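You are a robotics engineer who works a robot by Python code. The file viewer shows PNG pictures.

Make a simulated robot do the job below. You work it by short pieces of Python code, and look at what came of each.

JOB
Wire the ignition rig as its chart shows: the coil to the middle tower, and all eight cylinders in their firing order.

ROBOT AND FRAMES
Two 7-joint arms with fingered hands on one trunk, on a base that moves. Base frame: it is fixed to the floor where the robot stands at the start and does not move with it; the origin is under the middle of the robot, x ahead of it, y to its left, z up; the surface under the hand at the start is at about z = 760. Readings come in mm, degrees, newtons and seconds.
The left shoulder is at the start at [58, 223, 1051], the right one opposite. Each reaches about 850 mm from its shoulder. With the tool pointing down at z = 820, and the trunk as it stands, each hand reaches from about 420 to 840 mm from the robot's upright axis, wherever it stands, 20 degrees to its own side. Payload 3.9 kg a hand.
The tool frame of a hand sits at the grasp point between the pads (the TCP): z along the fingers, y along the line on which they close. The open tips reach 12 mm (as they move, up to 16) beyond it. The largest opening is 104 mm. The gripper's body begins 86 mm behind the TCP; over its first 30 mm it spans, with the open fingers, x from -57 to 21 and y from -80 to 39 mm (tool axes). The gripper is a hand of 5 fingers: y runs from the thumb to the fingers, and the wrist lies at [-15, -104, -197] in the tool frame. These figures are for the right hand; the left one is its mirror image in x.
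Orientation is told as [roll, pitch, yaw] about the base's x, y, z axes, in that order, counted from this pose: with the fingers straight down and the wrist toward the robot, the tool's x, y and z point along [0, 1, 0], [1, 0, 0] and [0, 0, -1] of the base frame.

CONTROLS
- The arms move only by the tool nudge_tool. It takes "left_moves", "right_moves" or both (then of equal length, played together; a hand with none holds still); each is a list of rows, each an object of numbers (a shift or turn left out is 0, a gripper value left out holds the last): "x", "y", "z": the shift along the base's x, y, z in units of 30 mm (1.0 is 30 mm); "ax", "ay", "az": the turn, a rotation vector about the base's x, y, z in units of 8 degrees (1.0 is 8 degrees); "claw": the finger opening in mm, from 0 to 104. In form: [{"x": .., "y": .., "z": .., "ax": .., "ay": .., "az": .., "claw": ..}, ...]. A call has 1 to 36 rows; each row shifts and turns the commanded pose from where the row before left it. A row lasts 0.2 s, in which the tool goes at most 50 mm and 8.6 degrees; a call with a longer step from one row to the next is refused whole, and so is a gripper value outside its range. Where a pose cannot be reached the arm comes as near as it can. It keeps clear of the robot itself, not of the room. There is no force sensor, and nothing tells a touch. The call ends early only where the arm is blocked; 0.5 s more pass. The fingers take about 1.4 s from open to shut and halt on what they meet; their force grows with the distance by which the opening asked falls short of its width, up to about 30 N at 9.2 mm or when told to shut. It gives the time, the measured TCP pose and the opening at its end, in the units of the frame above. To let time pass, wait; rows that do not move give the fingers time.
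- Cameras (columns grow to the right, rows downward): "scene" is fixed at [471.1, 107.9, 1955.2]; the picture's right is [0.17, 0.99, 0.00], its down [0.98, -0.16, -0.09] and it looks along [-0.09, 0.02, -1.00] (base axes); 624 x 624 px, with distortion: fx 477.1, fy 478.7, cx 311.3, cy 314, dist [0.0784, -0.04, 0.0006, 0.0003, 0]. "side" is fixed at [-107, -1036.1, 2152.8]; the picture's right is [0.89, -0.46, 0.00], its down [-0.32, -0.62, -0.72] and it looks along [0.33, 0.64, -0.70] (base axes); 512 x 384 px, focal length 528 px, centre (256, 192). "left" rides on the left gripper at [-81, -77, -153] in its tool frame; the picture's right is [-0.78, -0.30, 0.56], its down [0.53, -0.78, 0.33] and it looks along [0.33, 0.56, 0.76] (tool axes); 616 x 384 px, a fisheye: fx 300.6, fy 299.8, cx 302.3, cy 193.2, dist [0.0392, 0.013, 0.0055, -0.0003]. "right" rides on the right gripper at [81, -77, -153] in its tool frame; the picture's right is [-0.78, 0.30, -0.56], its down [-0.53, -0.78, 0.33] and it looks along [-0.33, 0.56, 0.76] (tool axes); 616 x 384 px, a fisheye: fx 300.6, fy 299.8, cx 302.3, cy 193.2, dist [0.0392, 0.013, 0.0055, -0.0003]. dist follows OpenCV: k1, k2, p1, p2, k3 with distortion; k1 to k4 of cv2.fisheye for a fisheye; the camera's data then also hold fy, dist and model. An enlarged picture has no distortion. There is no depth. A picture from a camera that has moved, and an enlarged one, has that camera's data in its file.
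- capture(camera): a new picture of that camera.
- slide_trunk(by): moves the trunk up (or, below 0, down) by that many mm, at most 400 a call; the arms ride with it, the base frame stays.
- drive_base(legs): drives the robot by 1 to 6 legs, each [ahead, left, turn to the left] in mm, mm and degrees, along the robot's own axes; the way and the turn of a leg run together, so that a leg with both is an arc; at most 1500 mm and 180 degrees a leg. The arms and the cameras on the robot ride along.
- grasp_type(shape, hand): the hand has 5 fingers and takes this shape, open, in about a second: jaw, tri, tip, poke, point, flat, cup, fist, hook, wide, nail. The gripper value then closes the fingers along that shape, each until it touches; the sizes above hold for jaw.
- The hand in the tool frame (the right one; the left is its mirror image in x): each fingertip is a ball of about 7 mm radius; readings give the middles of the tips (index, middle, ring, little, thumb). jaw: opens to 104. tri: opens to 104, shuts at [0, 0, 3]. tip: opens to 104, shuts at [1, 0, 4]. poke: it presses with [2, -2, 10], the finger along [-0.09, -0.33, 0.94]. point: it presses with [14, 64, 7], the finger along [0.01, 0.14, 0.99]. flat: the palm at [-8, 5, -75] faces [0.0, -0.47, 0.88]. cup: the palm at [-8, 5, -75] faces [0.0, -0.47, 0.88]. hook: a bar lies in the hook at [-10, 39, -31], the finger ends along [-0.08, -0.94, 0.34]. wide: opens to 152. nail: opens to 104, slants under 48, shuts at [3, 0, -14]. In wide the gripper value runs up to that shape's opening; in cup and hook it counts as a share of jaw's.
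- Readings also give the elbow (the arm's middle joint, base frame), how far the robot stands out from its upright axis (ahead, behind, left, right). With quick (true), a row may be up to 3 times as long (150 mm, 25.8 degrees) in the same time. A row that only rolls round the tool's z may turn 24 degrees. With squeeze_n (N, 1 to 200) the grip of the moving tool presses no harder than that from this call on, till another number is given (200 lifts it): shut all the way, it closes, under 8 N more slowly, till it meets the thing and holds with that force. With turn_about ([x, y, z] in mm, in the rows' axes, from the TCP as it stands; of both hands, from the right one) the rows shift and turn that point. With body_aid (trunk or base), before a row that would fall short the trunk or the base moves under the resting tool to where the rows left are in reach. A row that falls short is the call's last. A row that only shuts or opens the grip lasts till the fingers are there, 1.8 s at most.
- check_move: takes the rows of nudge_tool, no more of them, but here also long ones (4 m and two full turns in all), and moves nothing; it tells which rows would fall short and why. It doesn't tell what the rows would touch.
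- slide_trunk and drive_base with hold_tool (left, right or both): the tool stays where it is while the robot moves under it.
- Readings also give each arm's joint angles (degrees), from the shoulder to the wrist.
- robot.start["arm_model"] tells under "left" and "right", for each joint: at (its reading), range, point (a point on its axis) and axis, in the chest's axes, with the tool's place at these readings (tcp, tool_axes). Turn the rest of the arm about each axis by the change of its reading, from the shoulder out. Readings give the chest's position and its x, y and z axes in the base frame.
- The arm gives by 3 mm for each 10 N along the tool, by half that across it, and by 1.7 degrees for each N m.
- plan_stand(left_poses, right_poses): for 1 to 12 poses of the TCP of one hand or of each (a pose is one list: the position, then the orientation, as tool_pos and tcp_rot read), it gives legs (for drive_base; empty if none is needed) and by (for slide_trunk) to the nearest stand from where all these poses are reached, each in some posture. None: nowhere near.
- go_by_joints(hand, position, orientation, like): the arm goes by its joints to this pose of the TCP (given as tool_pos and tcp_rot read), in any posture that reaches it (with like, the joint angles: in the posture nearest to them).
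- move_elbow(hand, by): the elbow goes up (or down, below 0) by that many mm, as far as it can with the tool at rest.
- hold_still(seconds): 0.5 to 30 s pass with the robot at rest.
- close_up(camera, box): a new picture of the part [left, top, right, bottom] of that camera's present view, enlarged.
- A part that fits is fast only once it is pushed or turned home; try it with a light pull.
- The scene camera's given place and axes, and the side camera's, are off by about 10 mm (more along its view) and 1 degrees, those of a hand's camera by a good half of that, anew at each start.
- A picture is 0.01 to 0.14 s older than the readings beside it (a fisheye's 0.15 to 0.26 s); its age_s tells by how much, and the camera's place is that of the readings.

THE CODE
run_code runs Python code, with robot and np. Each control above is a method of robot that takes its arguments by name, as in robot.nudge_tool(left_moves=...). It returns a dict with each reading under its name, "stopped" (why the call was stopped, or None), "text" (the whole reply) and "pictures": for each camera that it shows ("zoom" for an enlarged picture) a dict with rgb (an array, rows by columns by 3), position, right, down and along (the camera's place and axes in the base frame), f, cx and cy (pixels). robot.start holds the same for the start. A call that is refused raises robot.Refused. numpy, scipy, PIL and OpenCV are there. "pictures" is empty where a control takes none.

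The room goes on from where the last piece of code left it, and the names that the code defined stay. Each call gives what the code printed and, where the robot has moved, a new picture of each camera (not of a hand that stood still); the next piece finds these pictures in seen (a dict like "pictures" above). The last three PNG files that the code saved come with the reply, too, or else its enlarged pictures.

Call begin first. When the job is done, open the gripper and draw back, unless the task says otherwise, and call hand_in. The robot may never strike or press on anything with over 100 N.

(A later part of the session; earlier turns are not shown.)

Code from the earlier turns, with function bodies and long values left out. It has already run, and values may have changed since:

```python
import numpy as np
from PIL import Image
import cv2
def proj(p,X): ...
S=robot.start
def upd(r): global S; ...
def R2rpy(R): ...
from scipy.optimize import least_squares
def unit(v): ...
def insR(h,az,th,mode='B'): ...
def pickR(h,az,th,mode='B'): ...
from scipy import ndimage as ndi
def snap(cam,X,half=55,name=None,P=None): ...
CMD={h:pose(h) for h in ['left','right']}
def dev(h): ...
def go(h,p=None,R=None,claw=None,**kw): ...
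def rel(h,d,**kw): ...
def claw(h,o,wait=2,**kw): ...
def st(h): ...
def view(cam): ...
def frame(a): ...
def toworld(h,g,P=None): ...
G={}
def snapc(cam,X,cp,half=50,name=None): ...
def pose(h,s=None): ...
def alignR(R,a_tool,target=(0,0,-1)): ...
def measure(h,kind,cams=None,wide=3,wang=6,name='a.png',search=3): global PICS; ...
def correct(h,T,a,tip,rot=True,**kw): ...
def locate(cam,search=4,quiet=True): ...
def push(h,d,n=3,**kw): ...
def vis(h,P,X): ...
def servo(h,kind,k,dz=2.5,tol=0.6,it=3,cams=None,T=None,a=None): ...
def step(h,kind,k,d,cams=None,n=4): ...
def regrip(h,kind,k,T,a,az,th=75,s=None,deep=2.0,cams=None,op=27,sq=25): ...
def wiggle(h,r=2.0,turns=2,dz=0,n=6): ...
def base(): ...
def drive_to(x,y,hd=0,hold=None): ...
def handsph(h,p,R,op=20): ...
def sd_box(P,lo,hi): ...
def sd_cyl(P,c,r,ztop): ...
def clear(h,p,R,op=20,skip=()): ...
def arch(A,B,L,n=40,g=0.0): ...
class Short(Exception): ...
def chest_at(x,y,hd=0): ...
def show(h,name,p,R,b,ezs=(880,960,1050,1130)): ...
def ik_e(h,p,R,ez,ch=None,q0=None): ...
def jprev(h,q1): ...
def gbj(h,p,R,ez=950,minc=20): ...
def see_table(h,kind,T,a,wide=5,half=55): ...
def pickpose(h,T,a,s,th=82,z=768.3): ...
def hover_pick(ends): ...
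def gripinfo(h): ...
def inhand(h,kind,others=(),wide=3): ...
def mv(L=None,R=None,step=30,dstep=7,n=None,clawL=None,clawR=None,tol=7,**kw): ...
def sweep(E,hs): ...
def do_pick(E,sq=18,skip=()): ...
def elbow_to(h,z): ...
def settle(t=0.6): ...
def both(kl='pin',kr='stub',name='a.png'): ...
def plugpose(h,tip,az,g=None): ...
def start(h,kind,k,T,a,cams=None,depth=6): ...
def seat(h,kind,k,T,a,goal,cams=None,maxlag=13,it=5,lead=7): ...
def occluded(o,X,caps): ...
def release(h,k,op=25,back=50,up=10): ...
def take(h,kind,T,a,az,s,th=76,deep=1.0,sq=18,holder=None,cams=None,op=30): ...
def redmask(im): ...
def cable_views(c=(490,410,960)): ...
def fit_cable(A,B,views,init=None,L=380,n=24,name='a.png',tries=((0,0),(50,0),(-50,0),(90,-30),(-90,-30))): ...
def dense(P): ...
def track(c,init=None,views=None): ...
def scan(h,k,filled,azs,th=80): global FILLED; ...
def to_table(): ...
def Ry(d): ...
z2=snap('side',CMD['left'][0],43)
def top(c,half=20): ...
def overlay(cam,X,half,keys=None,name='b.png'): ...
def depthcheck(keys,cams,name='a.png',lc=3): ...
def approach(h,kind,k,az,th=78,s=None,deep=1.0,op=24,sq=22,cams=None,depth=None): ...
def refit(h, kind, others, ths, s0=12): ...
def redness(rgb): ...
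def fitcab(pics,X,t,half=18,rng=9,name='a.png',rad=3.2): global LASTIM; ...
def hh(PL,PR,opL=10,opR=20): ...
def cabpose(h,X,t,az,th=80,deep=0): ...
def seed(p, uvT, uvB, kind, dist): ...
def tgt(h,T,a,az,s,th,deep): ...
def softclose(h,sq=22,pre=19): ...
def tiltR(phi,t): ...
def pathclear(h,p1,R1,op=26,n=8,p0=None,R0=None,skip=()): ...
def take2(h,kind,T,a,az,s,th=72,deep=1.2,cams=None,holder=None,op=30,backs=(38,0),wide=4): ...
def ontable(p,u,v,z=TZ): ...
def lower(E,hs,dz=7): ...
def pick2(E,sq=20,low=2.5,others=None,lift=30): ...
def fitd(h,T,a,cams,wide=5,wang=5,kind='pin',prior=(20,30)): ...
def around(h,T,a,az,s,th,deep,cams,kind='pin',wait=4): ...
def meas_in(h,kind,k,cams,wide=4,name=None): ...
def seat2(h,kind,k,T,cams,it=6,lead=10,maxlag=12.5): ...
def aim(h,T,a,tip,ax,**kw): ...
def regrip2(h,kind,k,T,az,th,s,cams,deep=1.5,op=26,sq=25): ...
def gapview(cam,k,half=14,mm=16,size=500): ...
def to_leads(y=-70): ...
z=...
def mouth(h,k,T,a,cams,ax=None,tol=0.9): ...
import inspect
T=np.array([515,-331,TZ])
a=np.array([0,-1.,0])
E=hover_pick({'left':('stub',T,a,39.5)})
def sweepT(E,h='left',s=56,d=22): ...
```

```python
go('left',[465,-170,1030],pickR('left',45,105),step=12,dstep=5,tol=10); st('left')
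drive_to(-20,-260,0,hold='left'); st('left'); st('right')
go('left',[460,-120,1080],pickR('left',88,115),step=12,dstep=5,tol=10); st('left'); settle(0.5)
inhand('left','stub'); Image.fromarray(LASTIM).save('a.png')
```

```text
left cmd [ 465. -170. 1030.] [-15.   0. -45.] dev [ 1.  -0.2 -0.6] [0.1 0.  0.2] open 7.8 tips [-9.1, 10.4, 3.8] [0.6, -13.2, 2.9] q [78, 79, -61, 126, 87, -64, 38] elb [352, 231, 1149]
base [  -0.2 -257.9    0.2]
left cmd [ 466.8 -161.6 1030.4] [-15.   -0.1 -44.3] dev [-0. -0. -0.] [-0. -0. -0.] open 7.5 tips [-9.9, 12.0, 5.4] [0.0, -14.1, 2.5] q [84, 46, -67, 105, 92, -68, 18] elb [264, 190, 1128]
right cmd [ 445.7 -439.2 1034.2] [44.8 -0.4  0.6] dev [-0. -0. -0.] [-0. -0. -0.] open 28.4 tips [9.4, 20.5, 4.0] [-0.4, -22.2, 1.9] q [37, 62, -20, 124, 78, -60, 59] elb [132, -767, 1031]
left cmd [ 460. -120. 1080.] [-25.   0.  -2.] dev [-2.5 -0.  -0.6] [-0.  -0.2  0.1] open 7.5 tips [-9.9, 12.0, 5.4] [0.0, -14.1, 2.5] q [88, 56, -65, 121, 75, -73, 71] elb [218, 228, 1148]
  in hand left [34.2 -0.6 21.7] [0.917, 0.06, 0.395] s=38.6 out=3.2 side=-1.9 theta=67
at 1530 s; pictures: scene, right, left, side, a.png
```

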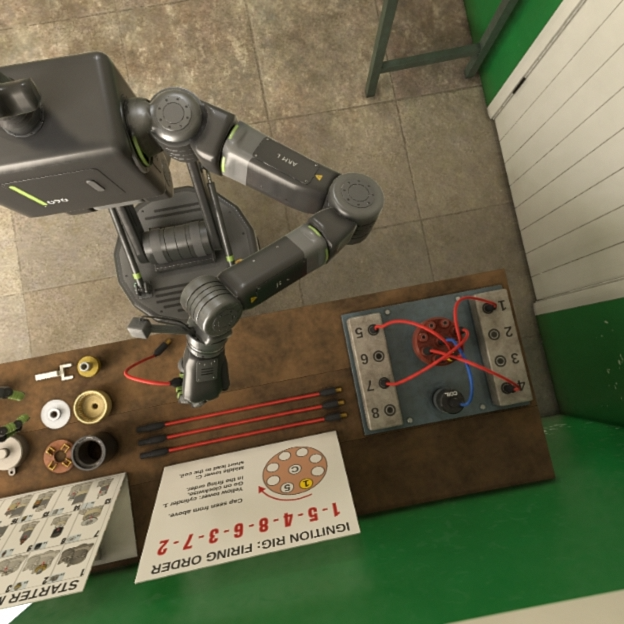

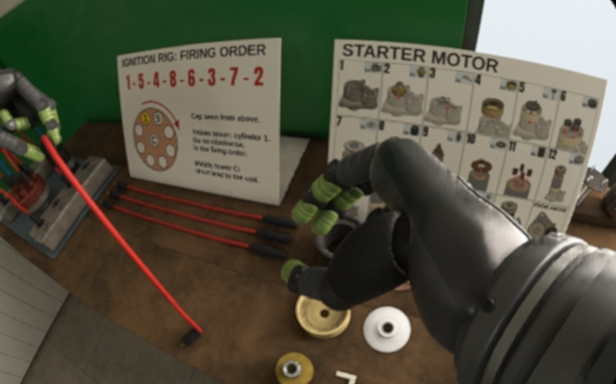

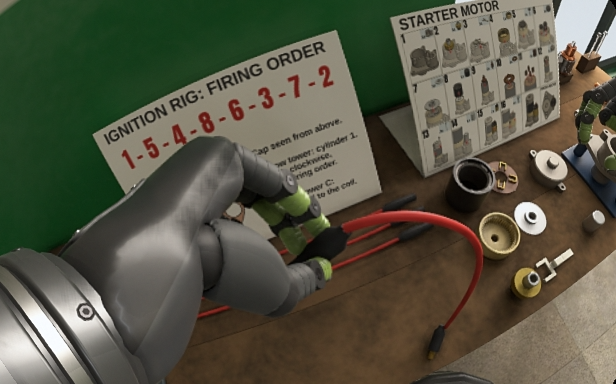

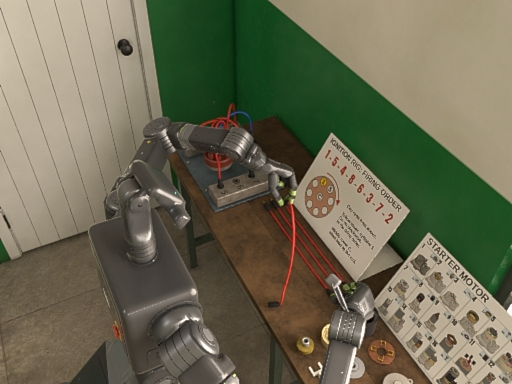

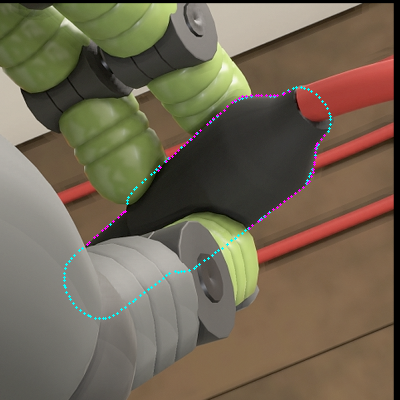

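```python
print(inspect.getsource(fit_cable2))
z=snap('scene',[420,-200,930],140); Image.fromarray(np.asarray(z['rgb'])).save('b.png')
z2=snap('side',[420,-200,930],140); Image.fromarray(np.asarray(z2['rgb'])).save('c.png')
T,a=toworld('left',G['left']); print(T,a,T-a*69)
```

```text
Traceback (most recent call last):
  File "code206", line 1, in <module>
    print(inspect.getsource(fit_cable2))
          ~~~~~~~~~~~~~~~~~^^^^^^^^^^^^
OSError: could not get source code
at 1530 s; pictures: none, as the robot has not moved
```

```python
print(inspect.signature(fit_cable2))
z=snap('scene',[420,-200,930],140); Image.fromarray(np.asarray(z['rgb'])).save('b.png')
z2=snap('side',[420,-200,930],140); Image.fromarray(np.asarray(z2['rgb'])).save('c.png')
T,a=toworld('left',G['left']); print(T,a,T-a*69)
```

```text
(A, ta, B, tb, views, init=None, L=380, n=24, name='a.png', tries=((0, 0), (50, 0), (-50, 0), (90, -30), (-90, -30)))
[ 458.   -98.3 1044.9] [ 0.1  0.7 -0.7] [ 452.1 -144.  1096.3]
at 1530 s; pictures: b.png, c.png
```

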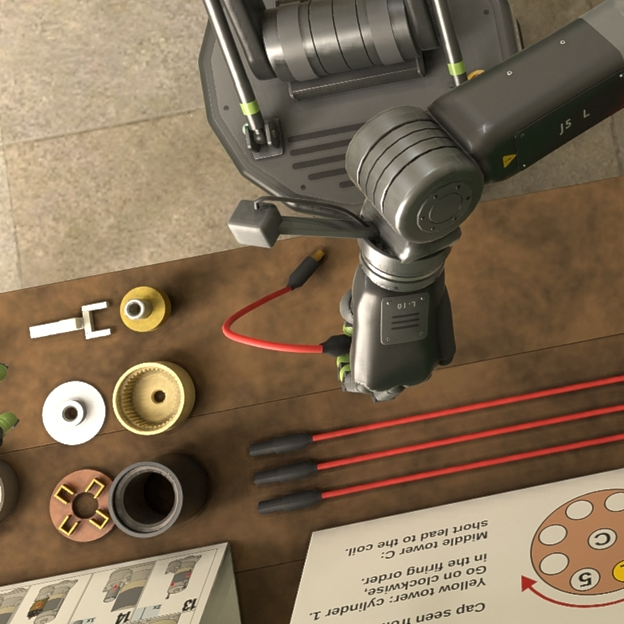

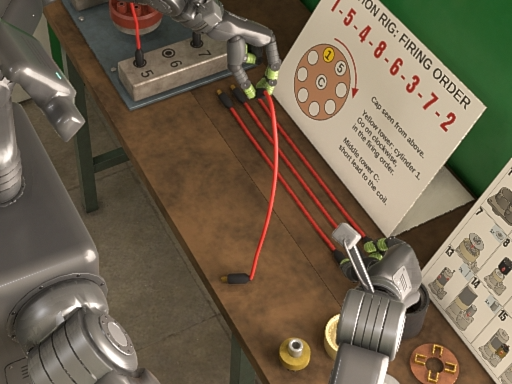

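```python
go('left',[490,-70,1140],insR('left',-90,42),step=6,dstep=2,tol=10); settle(6)
st('left'); T,a=inhand('left','stub'); im0=LASTIM
z=snap('scene',[470,-170,980],140); z2=snap('side',[470,-170,980],140)
Image.fromarray(np.hstack([cv2.resize(np.asarray(z['rgb']),(400,400)),cv2.resize(np.asarray(z2['rgb']),(533,400)),im0])).save('b.png')
```

```text
left cmd [ 490.  -70. 1140.] [-42.   0.   0.] dev [-0.5  0.5  1. ] [ 0.3  0.  -0. ] open 7.9 tips [-9.6, 11.0, 4.6] [0.7, -13.6, 2.8] q [85, 64, -58, 110, 92, -62, 60] elb [180, 255, 1146]
  in hand left [34.4  0.3 22.5] [0.907, 0.083, 0.412] s=39.1 out=3.1 side=-1.9 theta=66
at 1540 s; pictures: scene, left, side, b.png
```

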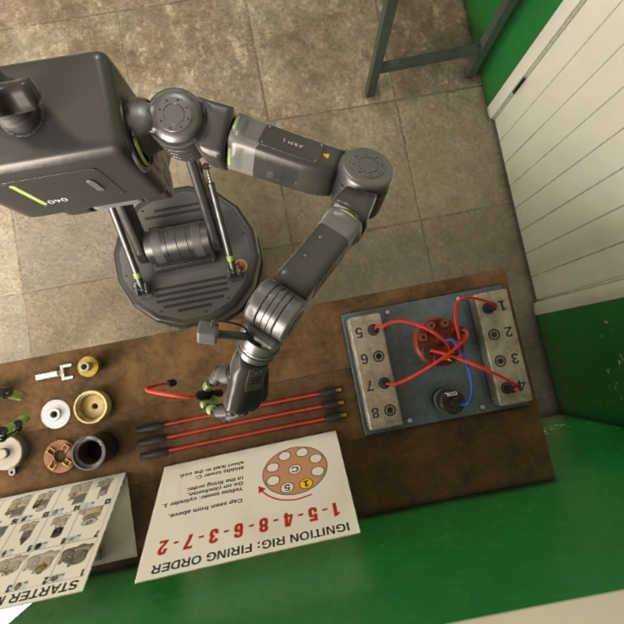

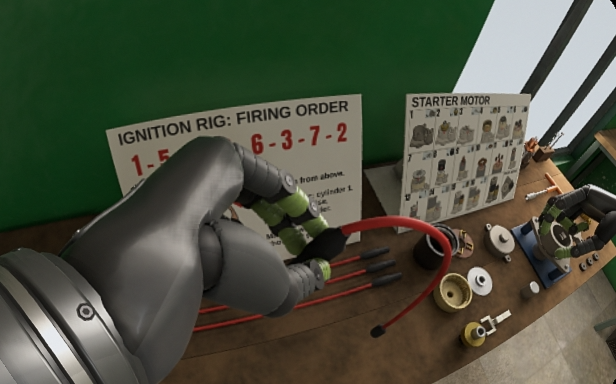

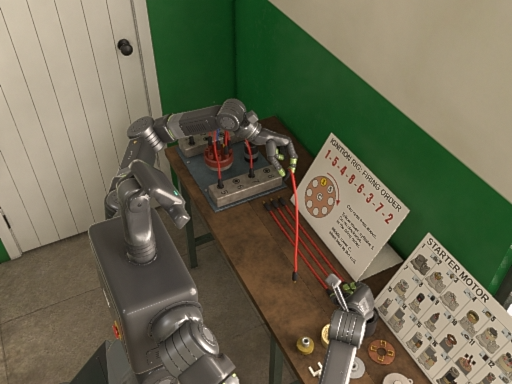

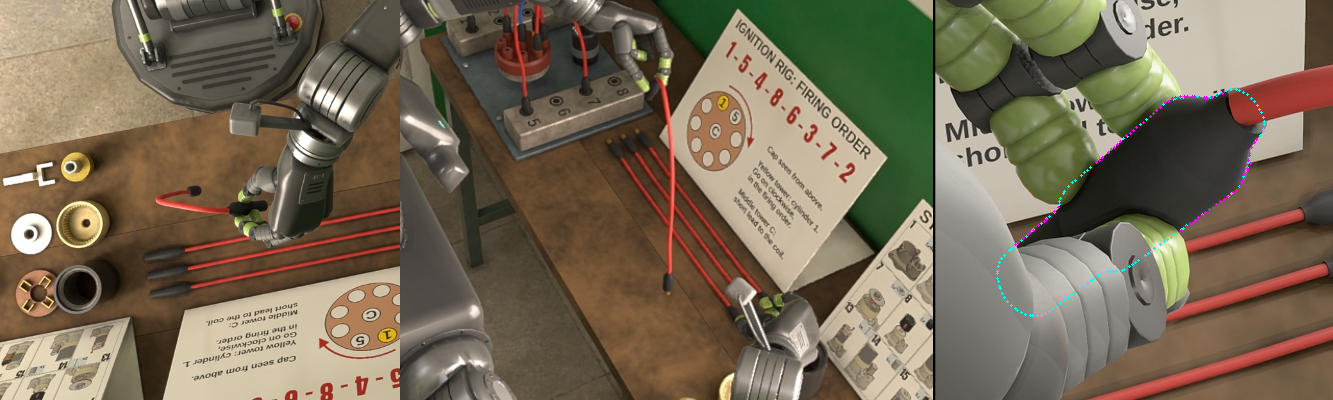

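```python
def elastica(A,t,L=380,n=24,lam=70):
    hd=unit([t[0],t[1],0]); e0=np.arctan2(t[2],np.hypot(t[0],t[1])); s=np.linspace(0,L,n+1)
    ph0=e0+np.pi/2; ph=4*np.arctan(np.tan(ph0/4)*np.exp(-s/lam)); e=0.5*(ph[1:]+ph[:-1])-np.pi/2
    return np.vstack([A,A+np.cumsum((L/n)*(np.cos(e)[:,None]*hd+np.sin(e)[:,None]*[0,0,1.]),0)])
def fit_free(A,t,views,P0,L=380,name='a.png',wt=0.1,B=None):
    n=len(P0)-1; ds=L/n; DT=[]
    for p in views:
        m=redmask(p['rgb']); DT.append(ndi.gaussian_filter(ndi.distance_transform_edt(~m)-np.minimum(ndi.distance_transform_edt(m),6),1.0))
    def res(x,sc):
        P=x.reshape(-1,3); d=np.diff(P,axis=0); out=[(np.linalg.norm(d,axis=1)-ds),(P[0]-A)*0.5,(d[0]-t*ds)*wt,np.diff(d,axis=0).ravel()*0.25,np.diff(d,2,axis=0).ravel()*0.6]
        if B is not None: out.append((P[-1]-B)*0.5)
        for p,D in zip(views,DT):
            uv=proj(p,P); mm=np.linalg.norm(P-p['position'],axis=1)/p['f']; v=ndi.map_coordinates(D,[uv[:,1],uv[:,0]],order=1,mode='nearest')*mm+3
            H,W=D.shape; ins=(uv[:,0]>0)&(uv[:,0]<W)&(uv[:,1]>0)&(uv[:,1]<H); out.append(np.where(ins,sc*np.tanh(np.maximum(v,0)/sc),sc*0.5)*0.7)
        return np.concatenate(out)
    x=np.array(P0).ravel()
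    for sc in (25,8): s=least_squares(res,x,args=(sc,),max_nfev=25,diff_step=1e-3); x=s.x
    P=x.reshape(-1,3); ims=[]
    for p in views:
        im=np.asarray(p['rgb']).copy()
        for q in proj(p,P): cv2.circle(im,(int(q[0]),int(q[1])),2,(0,255,255),-1)
        ims.append(cv2.resize(im,(int(im.shape[1]*384/im.shape[0]),384)))
    r1,r2=np.hstack(ims[:2]),np.hstack(ims[2:]); W=max(r1.shape[1],r2.shape[1])
    Image.fromarray(np.vstack([np.pad(r,((0,0),(0,W-r.shape[1]),(0,0))) for r in (r1,r2)])).save(name); return P
A=T-a*69; P0=elastica(A,unit([-0.05,-0.45,0.89]))
print(A,a)
V=[snap('scene',[470,-170,1000],130),snap('side',[470,-170,1000],130),view('left'),view('right')]
PC=fit_free(A,-a,V,P0); print(np.round(PC).astype(int).tolist())
```

```text
[ 484.1  -86.6 1164.2] [ 0.1  0.4 -0.9]
[[486, -88, 1161], [483, -99, 1170], [478, -111, 1175], [474, -124, 1175], [469, -136, 1171], [466, -147, 1164], [464, -156, 1154], [462, -164, 1143], [461, -171, 1131], [459, -177, 1119], [458, -182, 1106], [457, -186, 1094], [456, -190, 1081], [456, -193, 1068], [455, -196, 1055], [455, -198, 1042], [454, -199, 1028], [454, -201, 1016], [453, -205, 1004], [454, -212, 992], [455, -220, 981], [457, -227, 969], [459, -230, 956], [462, -228, 943], [467, -220, 931]]
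at 1540 s; pictures: a.png
```

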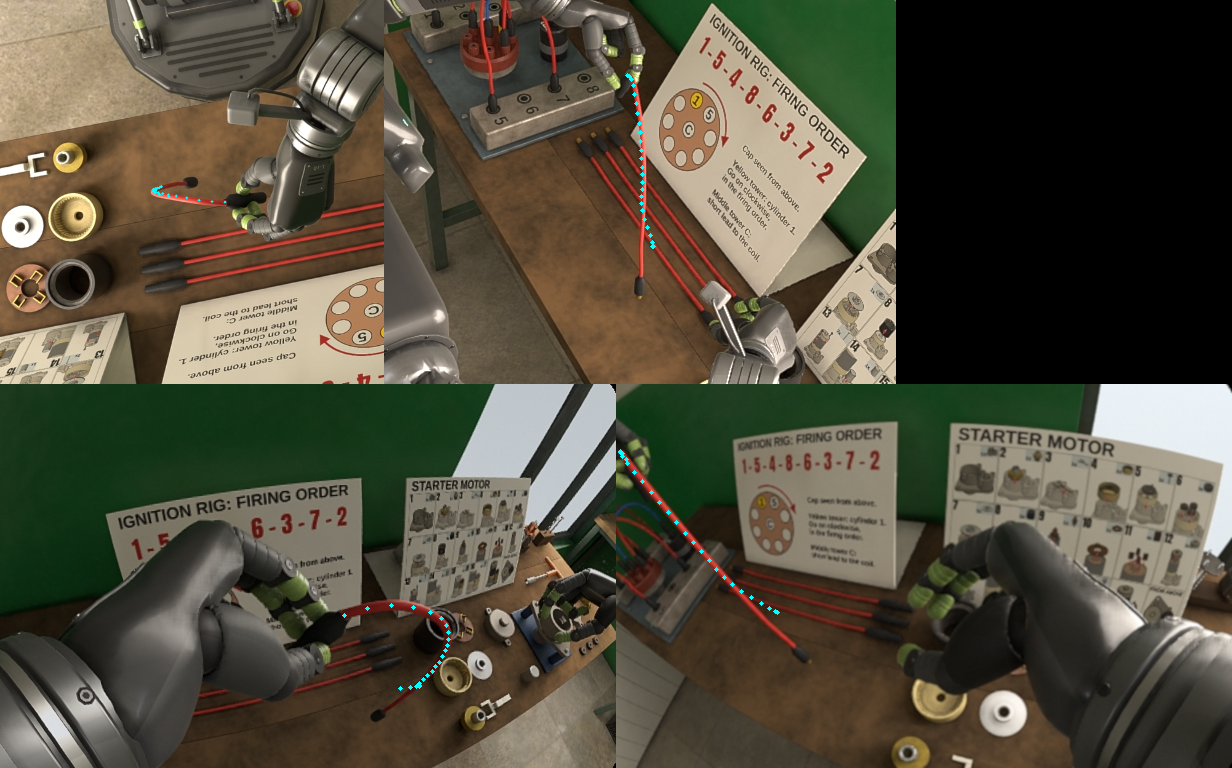

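```python
drive_to(-20,-130,0,hold='left'); st('left'); st('right')
dl=CMD['left'][0]-np.array([490,-70,1140])
X=np.array([464,-156,1154.])+dl; t=unit([-0.16,-0.65,-0.74])
p,R=cabpose('right',X,t,90,86); print(p,R2rpy(R)); show('right','pinch',p,R,tuple(base()),(960,1050,1130))
print(hh(CMD['left'],(p,R)))
go('right',p-R[:,2]*70,R,step=15,dstep=4,claw=30,tol=10); settle(4); st('right')
X,t=fitcab([snap(c,X,35) for c in ('right','left','scene','side')],X,t,half=14,rng=12)
```

```text
base [ -24.5 -129.9    0.4]
left cmd [ 488.1  -70.6 1138.1] [-41.7   0.1   0. ] dev [-0. -0. -0.] [-0. -0. -0.] open 8.4 tips [-9.3, 11.1, 4.2] [0.7, -12.9, 2.6] q [90, 45, -64, 109, 76, -64, 80] elb [245, 316, 1157]
right cmd [ 426.4 -311.1 1033.9] [44.8 -0.4  0.5] dev [-0. -0. -0.] [-0. -0. -0.] open 28.4 tips [9.4, 20.5, 4.0] [-0.4, -22.2, 1.9] q [37, 62, -20, 124, 78, -61, 60] elb [108, -637, 1028]
[ 463.3 -158.9 1154.2] [44.7  9.2 -3.5]
right pinch [63, 4, -12, 110, 44, -115, 69] e1 m0 el[299, -368, 1011] | [70, 21, -28, 109, 60, -100, 82] e0 m15 el[297, -459, 1050] | [85, 37, -52, 109, 75, -79, 90] e0 m35 el[276, -536, 1130]
(60.0, [-9.0, 12.0, 4.0], [9.0, 17.0, 4.0])
right cmd [ 468.3 -208.6 1203.3] [44.7  9.2 -3.5] dev [-0.5 -1.9 -0.6] [ 0.3 -0.1  0. ] open 30.8 tips [8.6, 22.0, 3.7] [-0.4, -22.2, 1.9] q [82, 35, -35, 105, 76, -92, 82] elb [281, -529, 1119]
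cable [ 466.9 -154.  1148.8] [-0.17, -0.7, -0.7] [10, 13, 11, 0] med 0.13
at 1552 s; pictures: scene, right, side, a.png
```

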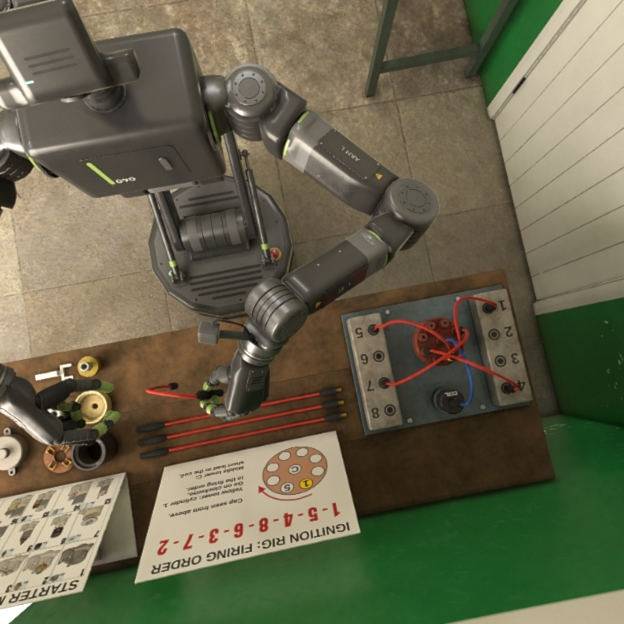

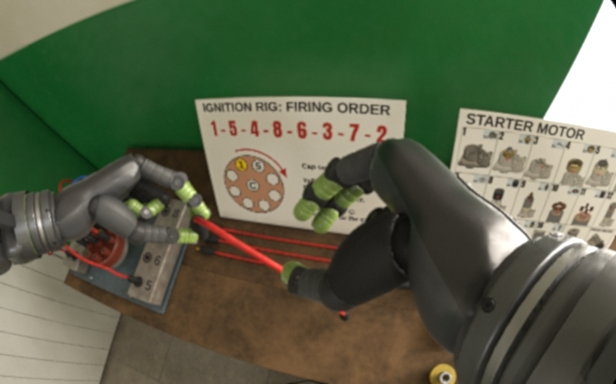

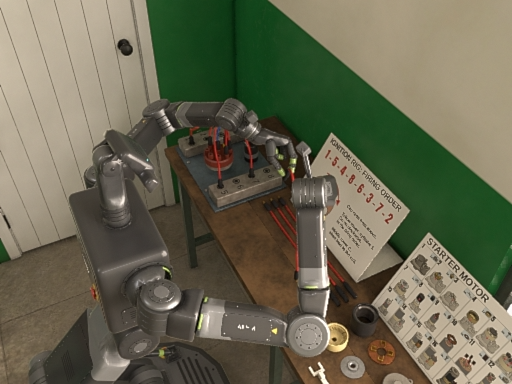

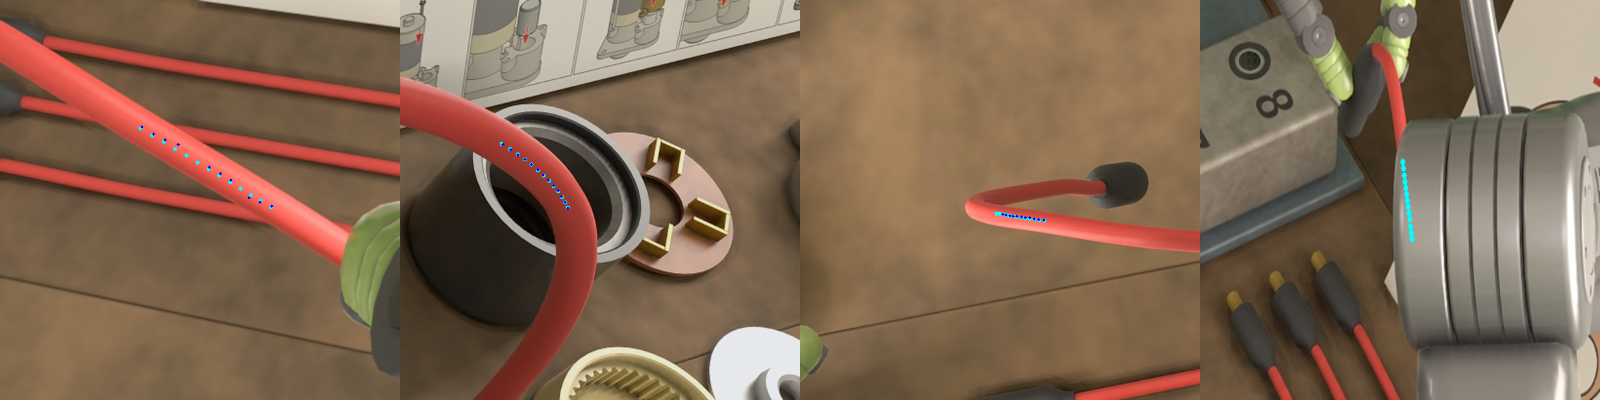

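```python
def cabcheck(h,X,t,cams,half=14,rng=6):
    o='left' if h=='right' else 'right'
    pics=[snap(c,X,35) for c in cams]; X,t=fitcab(pics,X,t,half=half,rng=rng,name=None); P=pose(h); Xh=(X-P[0])@P[1]; th=t@P[1]; Xh0=Xh-th*Xh[0]/th[0]
    print('cable in hand at x=0',Xh0,np.round(th,2).tolist()); ims=[]
    for p in pics:
        im=np.clip(255*(np.asarray(p['rgb'])/255.)**0.75,0,255).astype(np.uint8).copy()
        for q in np.array(S[h+'_fingertips'],float)[[0,1,4]]:
            W=P[0]+P[1]@q; u=proj(p,W)[0]; cv2.circle(im,(int(u[0]),int(u[1])),int(7*p['f']/np.linalg.norm(W-p['position'])),(0,0,255),1)
        for q in proj(p,X+np.linspace(-half,half,5)[:,None]*t): cv2.circle(im,(int(q[0]),int(q[1])),3,(0,255,255),-1)
        ims.append(cv2.resize(im,(530,530)))
    Image.fromarray(np.hstack(ims)).save('a.png'); return X,t
p,R=cabpose('right',X,t,90,88,deep=0.5)
go('right',p-0.7*dev('right')[0],R,step=7,dstep=3); settle(2); st('right')
X,t=cabcheck('right',X,t,('right','left','scene'))
```

```text
right cmd [ 468.4 -154.6 1151. ] [42.9 10.  -4.1] dev [-0.2  0.4 -1.8] [-0.   0.1 -0. ] open 30.8 tips [8.6, 22.0, 3.7] [-0.4, -22.2, 1.9] q [79, 29, -41, 108, 68, -90, 87] elb [294, -500, 1096]
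cable [ 469.8 -155.  1149. ] [-0.15, -0.69, -0.71] [13, 13, 13] med 0.41
cable in hand at x=0 [ 0.   1.7 -0.5] [-1.0, 0.03, 0.05]
at 1557 s; pictures: scene, right, side, a.png
```

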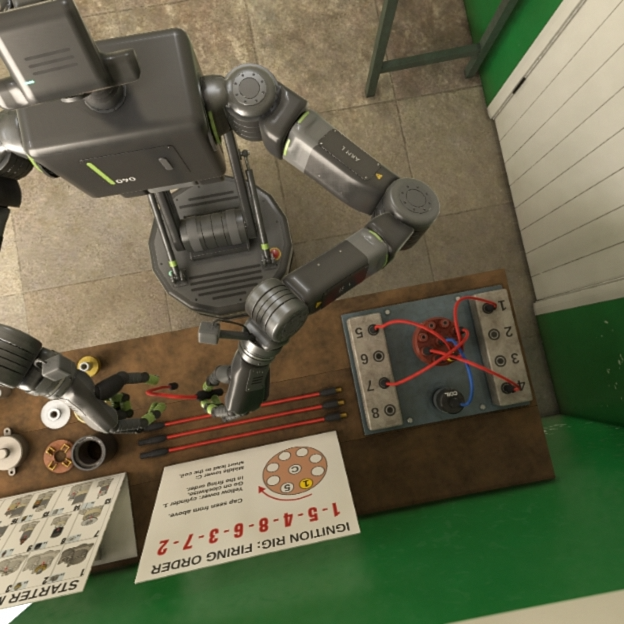

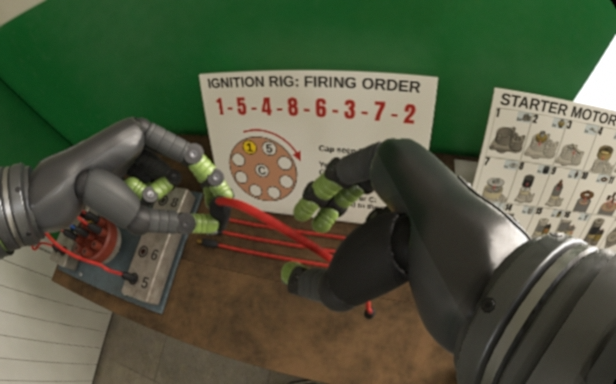

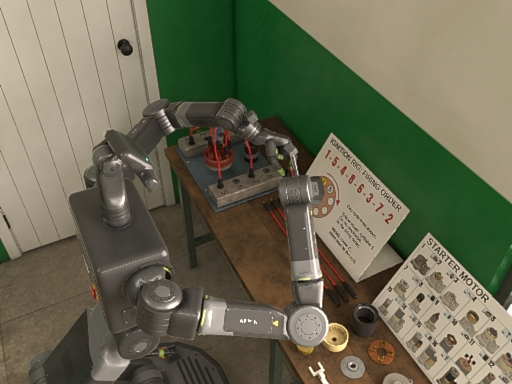

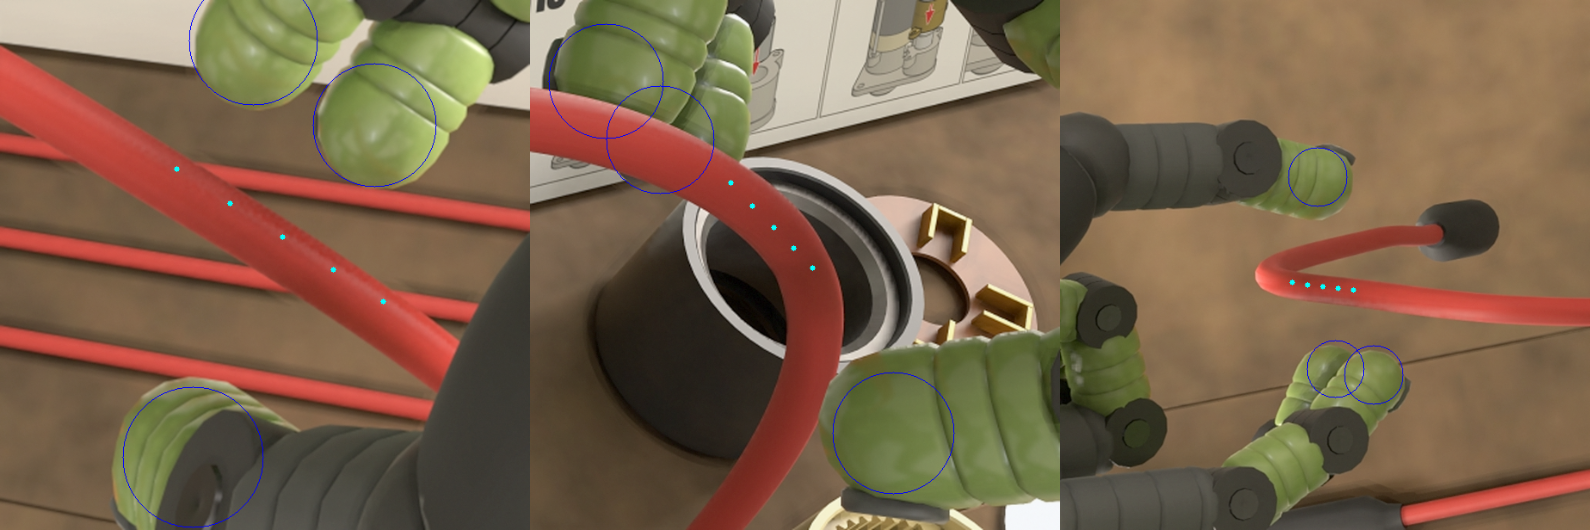

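```python
R=CMD['right'][1]; rel('right',R@np.array([0,2.5,-1.8]),n=2); settle(0.5)
upd(robot.nudge_tool(right_moves=[{'claw':14.},{'x':0.},{'claw':10.},{'x':0.},{'x':0.}],squeeze_n=5)); settle(0.5)
X,t=cabcheck('right',X,t,('right','left','scene'),half=16); print(S['right_opening'],S['right_fingertips'])
```

```text
cable [ 468.7 -154.  1148.3] [-0.08, -0.7, -0.71] [9, 13, 8] med 0.21
cable in hand at x=0 [ 0.  -1.2  4.4] [-0.99, 0.1, 0.03]
10.2 [[7.7, 11.8, 3.8], [-8.0, 13.1, 3.8], [-25.4, -6.7, -55.5], [-35.7, -7.9, -61.0], [-0.4, -12.6, 2.8]]
at 1563 s; pictures: scene, right, side, a.png
```

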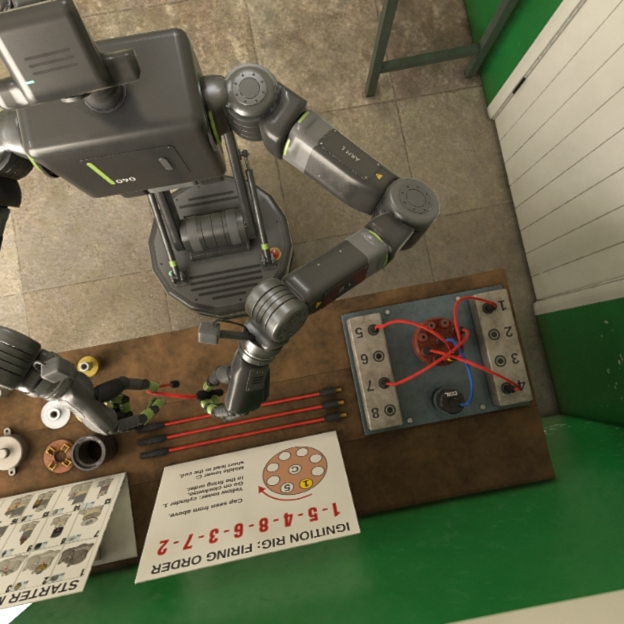

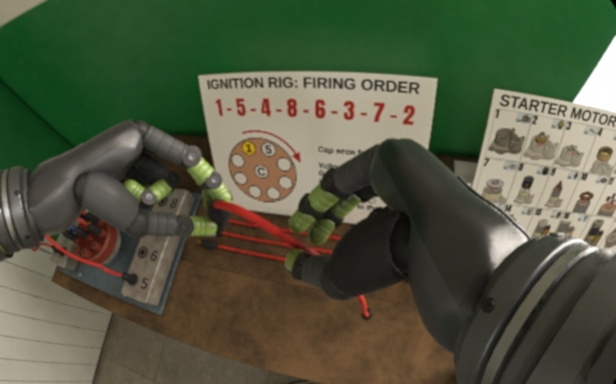

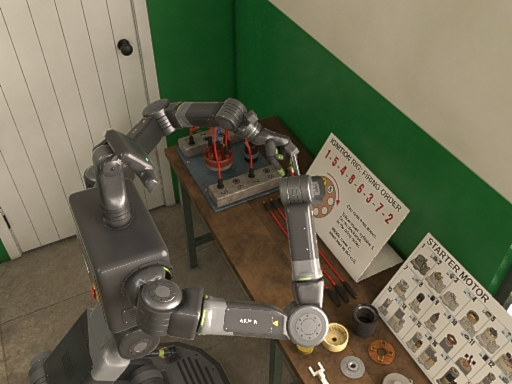

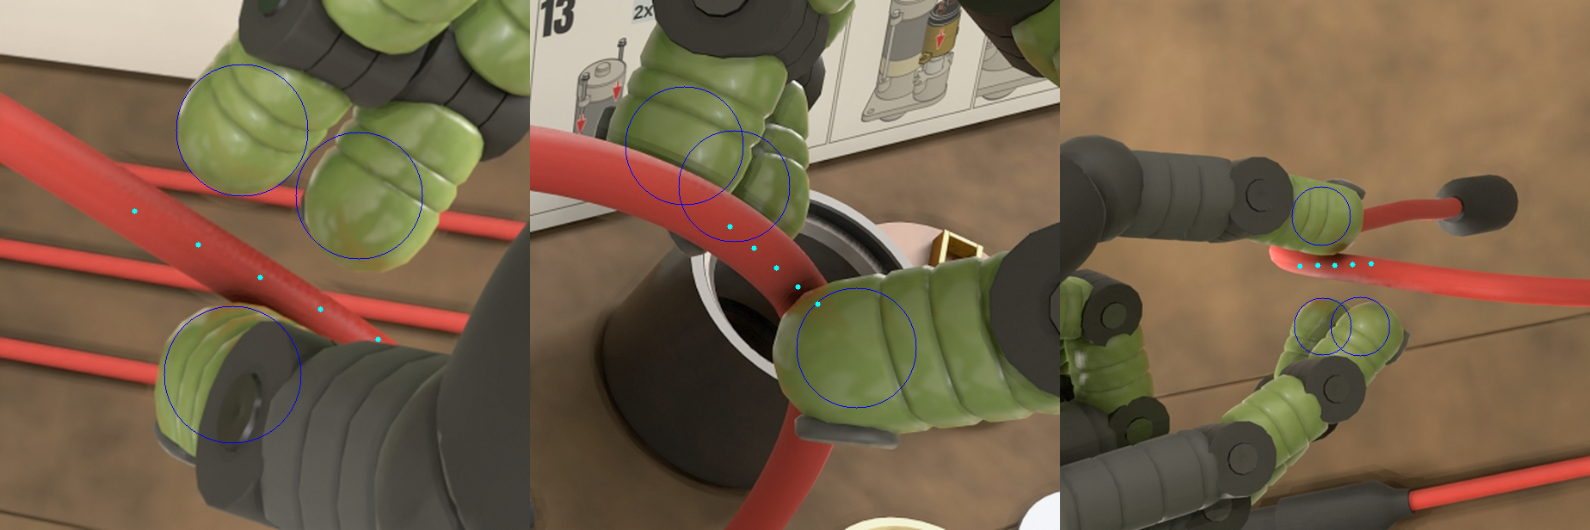

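```python
R=CMD['right'][1]; rel('right',R@np.array([0,-1.2,1.2]),n=2); settle(0.5)
claw('right',0,squeeze_n=5,wait=2); claw('right',0,squeeze_n=12,wait=2); settle(0.5)
X,t=cabcheck('right',X,t,('right','left','scene'),half=24); print(S['right_opening'],S['right_fingertips'])
```

```text
right opening 0.0 [10.1, 3.5, 4.8] [0.5, -11.0, 4.3]
right opening 0.0 [8.8, 3.7, 5.0] [0.5, -11.0, 4.3]
cable [ 467.9 -152.  1146.4] [0.11, -0.72, -0.69] [5, 12, 5] med 0.09
cable in hand at x=0 [ 0.  -1.7  5.5] [-0.96, 0.28, -0.01]
0.0 [[8.8, 3.7, 5.0], [-7.1, 6.4, 4.5], [-24.3, -3.3, -65.3], [-36.5, -6.5, -69.6], [0.5, -11.0, 4.3]]
at 1570 s; pictures: scene, right, side, a.png
```

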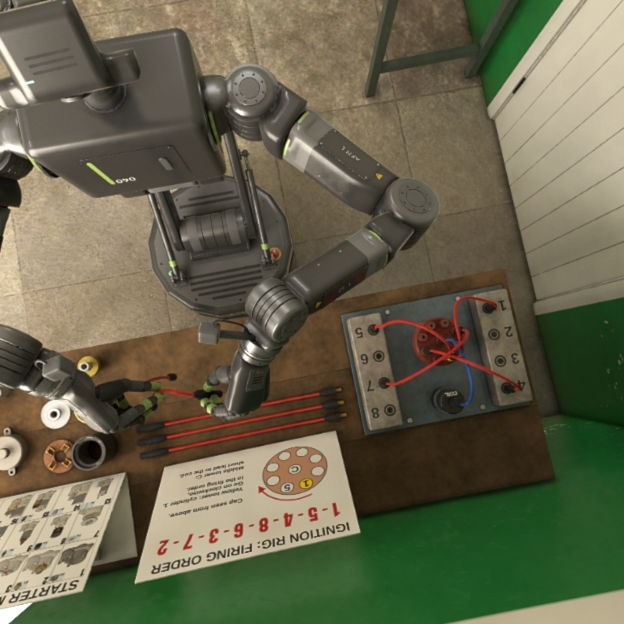

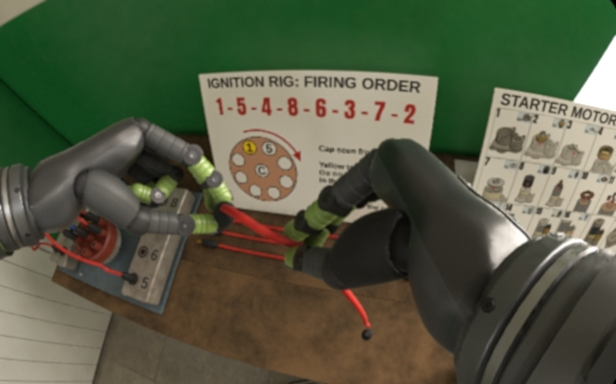

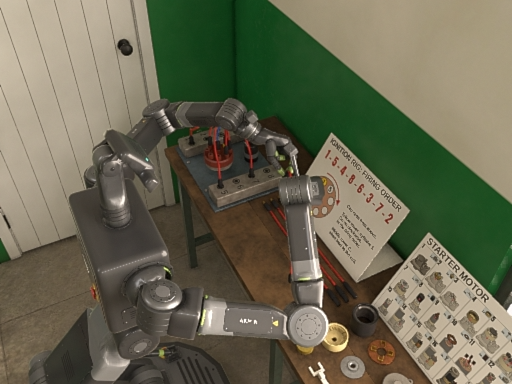

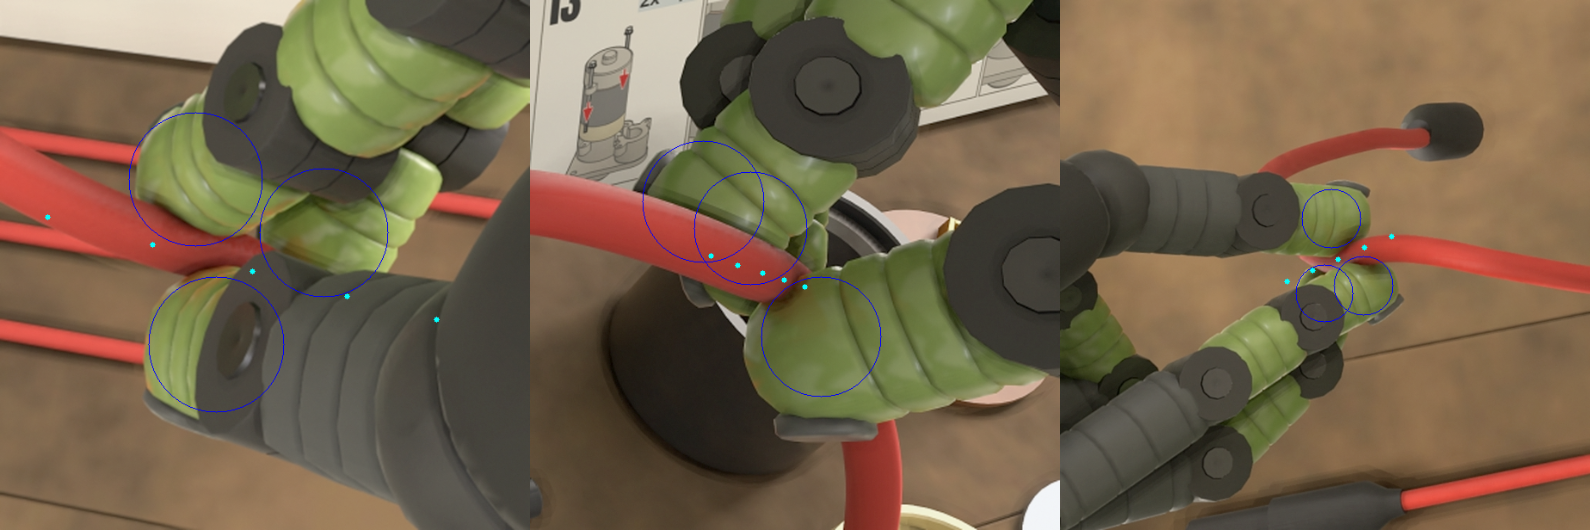

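```python
claw('left',34,wait=2); settle(0.5)
p,R=CMD['left']; go('left',p-R[:,2]*25+[0,35,0],step=6); go('left',CMD['left'][0]+[0,90,0],step=15); settle(3)
z=snap('scene',[470,-130,1080],110); z2=snap('side',[470,-130,1030],140)
Image.fromarray(np.hstack([cv2.resize(np.asarray(z['rgb']),(500,500)),cv2.resize(np.asarray(z2['rgb']),(667,500))])).save('b.png'); st('right')
```

```text
left opening 35.7 [-9.5, 23.5, 4.0] [1.2, -26.5, 2.6]
right cmd [ 469.7 -155.1 1151.2] [42.9 10.  -4.1] dev [0.7 1.2 0.3] [-0.1  0.  -0. ] open 0.0 tips [9.0, 3.4, 4.3] [-0.1, -11.5, 4.3] q [79, 29, -41, 108, 68, -90, 87] elb [294, -499, 1097]
at 1583 s; pictures: scene, left, side, b.png
```

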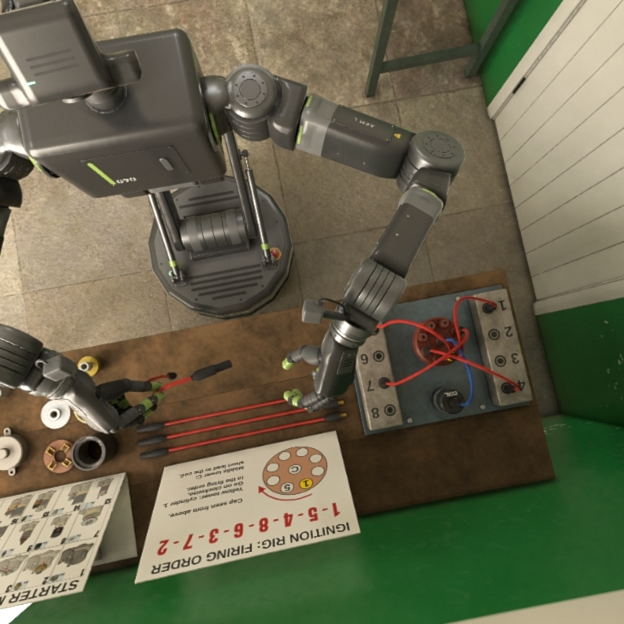

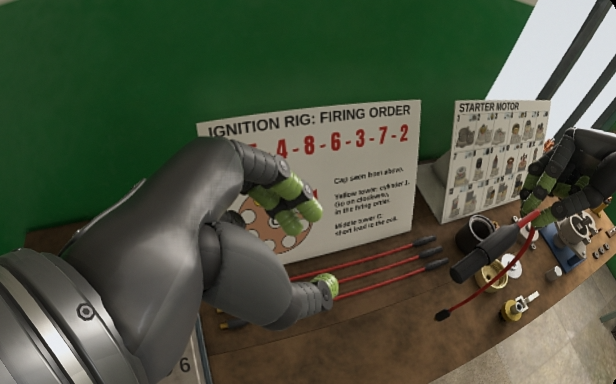

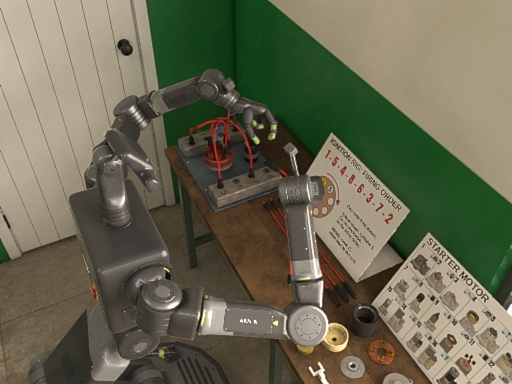

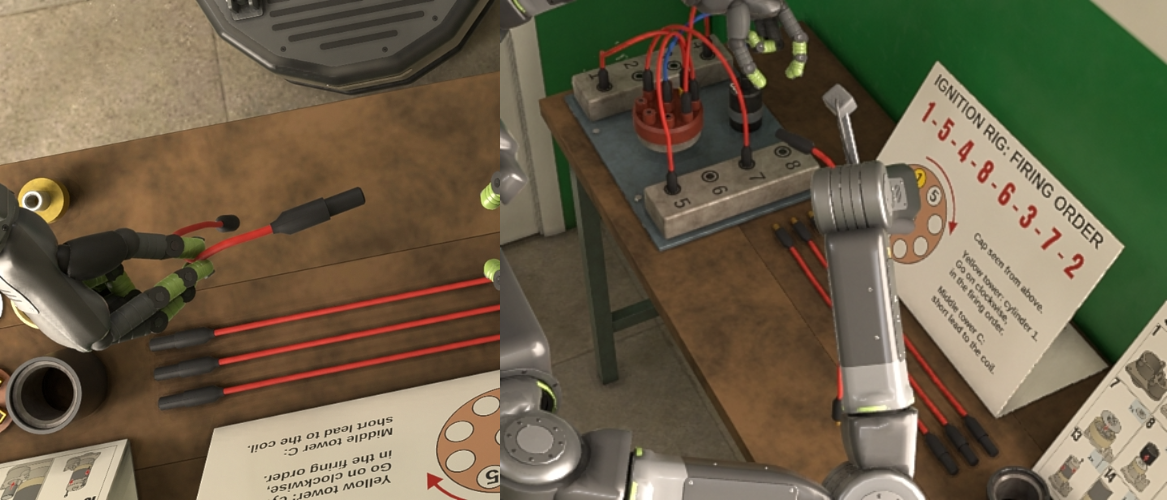

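```python
RC=CMD['right'][1].copy()
print(pathclear('left',[480,110,1040],insR('left',-90,55),34))
show('right','crane',[480,-140,1255],RC,(-24,-220),(1050,1130,1200))
show('left','take',[455,-185,925],insR('left',-90,78),(-24,-220),(880,960,1050))
go('left',[480,110,1040],insR('left',-90,55),step=15,tol=10)
go('right',[480,-140,1255],step=5,tol=10)
drive_to(-24,-220,0,hold='right')
print(pathclear('left',[460,-80,935],insR('left',-90,78),30))
go('left',[460,-80,935],insR('left',-90,78),step=15,claw=30,tol=10); elbow_to('left',960); settle(12); st('left'); st('right')
z=snap('scene',[455,-185,920],60); z2=snap('side',[455,-185,920],60); z3=snap('left',[455,-185,920],70)
Image.fromarray(np.hstack([cv2.resize(np.asarray(q['rgb']),(int(np.asarray(q['rgb']).shape[1]*400/np.asarray(q['rgb']).shape[0]),400)) for q in (z,z2,z3)])).save('b.png')
```

```text
('cab5', 77.7)
right crane [84, -13, -15, 87, 34, -115, 72] e1 m0 el[324, -366, 1121] | [86, -8, -21, 86, 41, -112, 77] e0 m3 el[329, -391, 1130] | [99, 12, -49, 86, 70, -91, 91] e0 m24 el[327, -493, 1200]
left take [18, 31, -26, 109, 72, -32, 47] e0 m27 el[99, 163, 880] | [36, 47, -54, 109, 66, -10, 70] e0 m5 el[144, 233, 960] | [52, 52, -77, 110, -28, -5, 172] e1 m0 el[175, 250, 1014]
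base [ -22.7 -220.1   -0.3]
('cab5', 116.4)
left elbow [85.8, 252.2, 965.5] [ 21.  53. -30. 105. 116. -25.  19.]
left cmd [460. -80. 935.] [-78.   0.   0.] dev [0.7 1.3 0.9] [ 0.3  0.1 -0.1] open 29.6 tips [-9.5, 21.7, 4.2] [0.2, -22.4, 3.6] q [21, 53, -30, 105, 116, -25, 19] elb [86, 252, 966]
right cmd [ 480.8 -142.1 1253.6] [42.7 10.  -4.2] dev [-0. -0. -0.] [-0. -0. -0.] open 0.0 tips [9.0, 3.4, 4.3] [-0.1, -11.5, 4.3] q [96, 10, -46, 86, 67, -93, 90] elb [327, -489, 1194]
at 1610 s; pictures: scene, right, left, side, b.png
```

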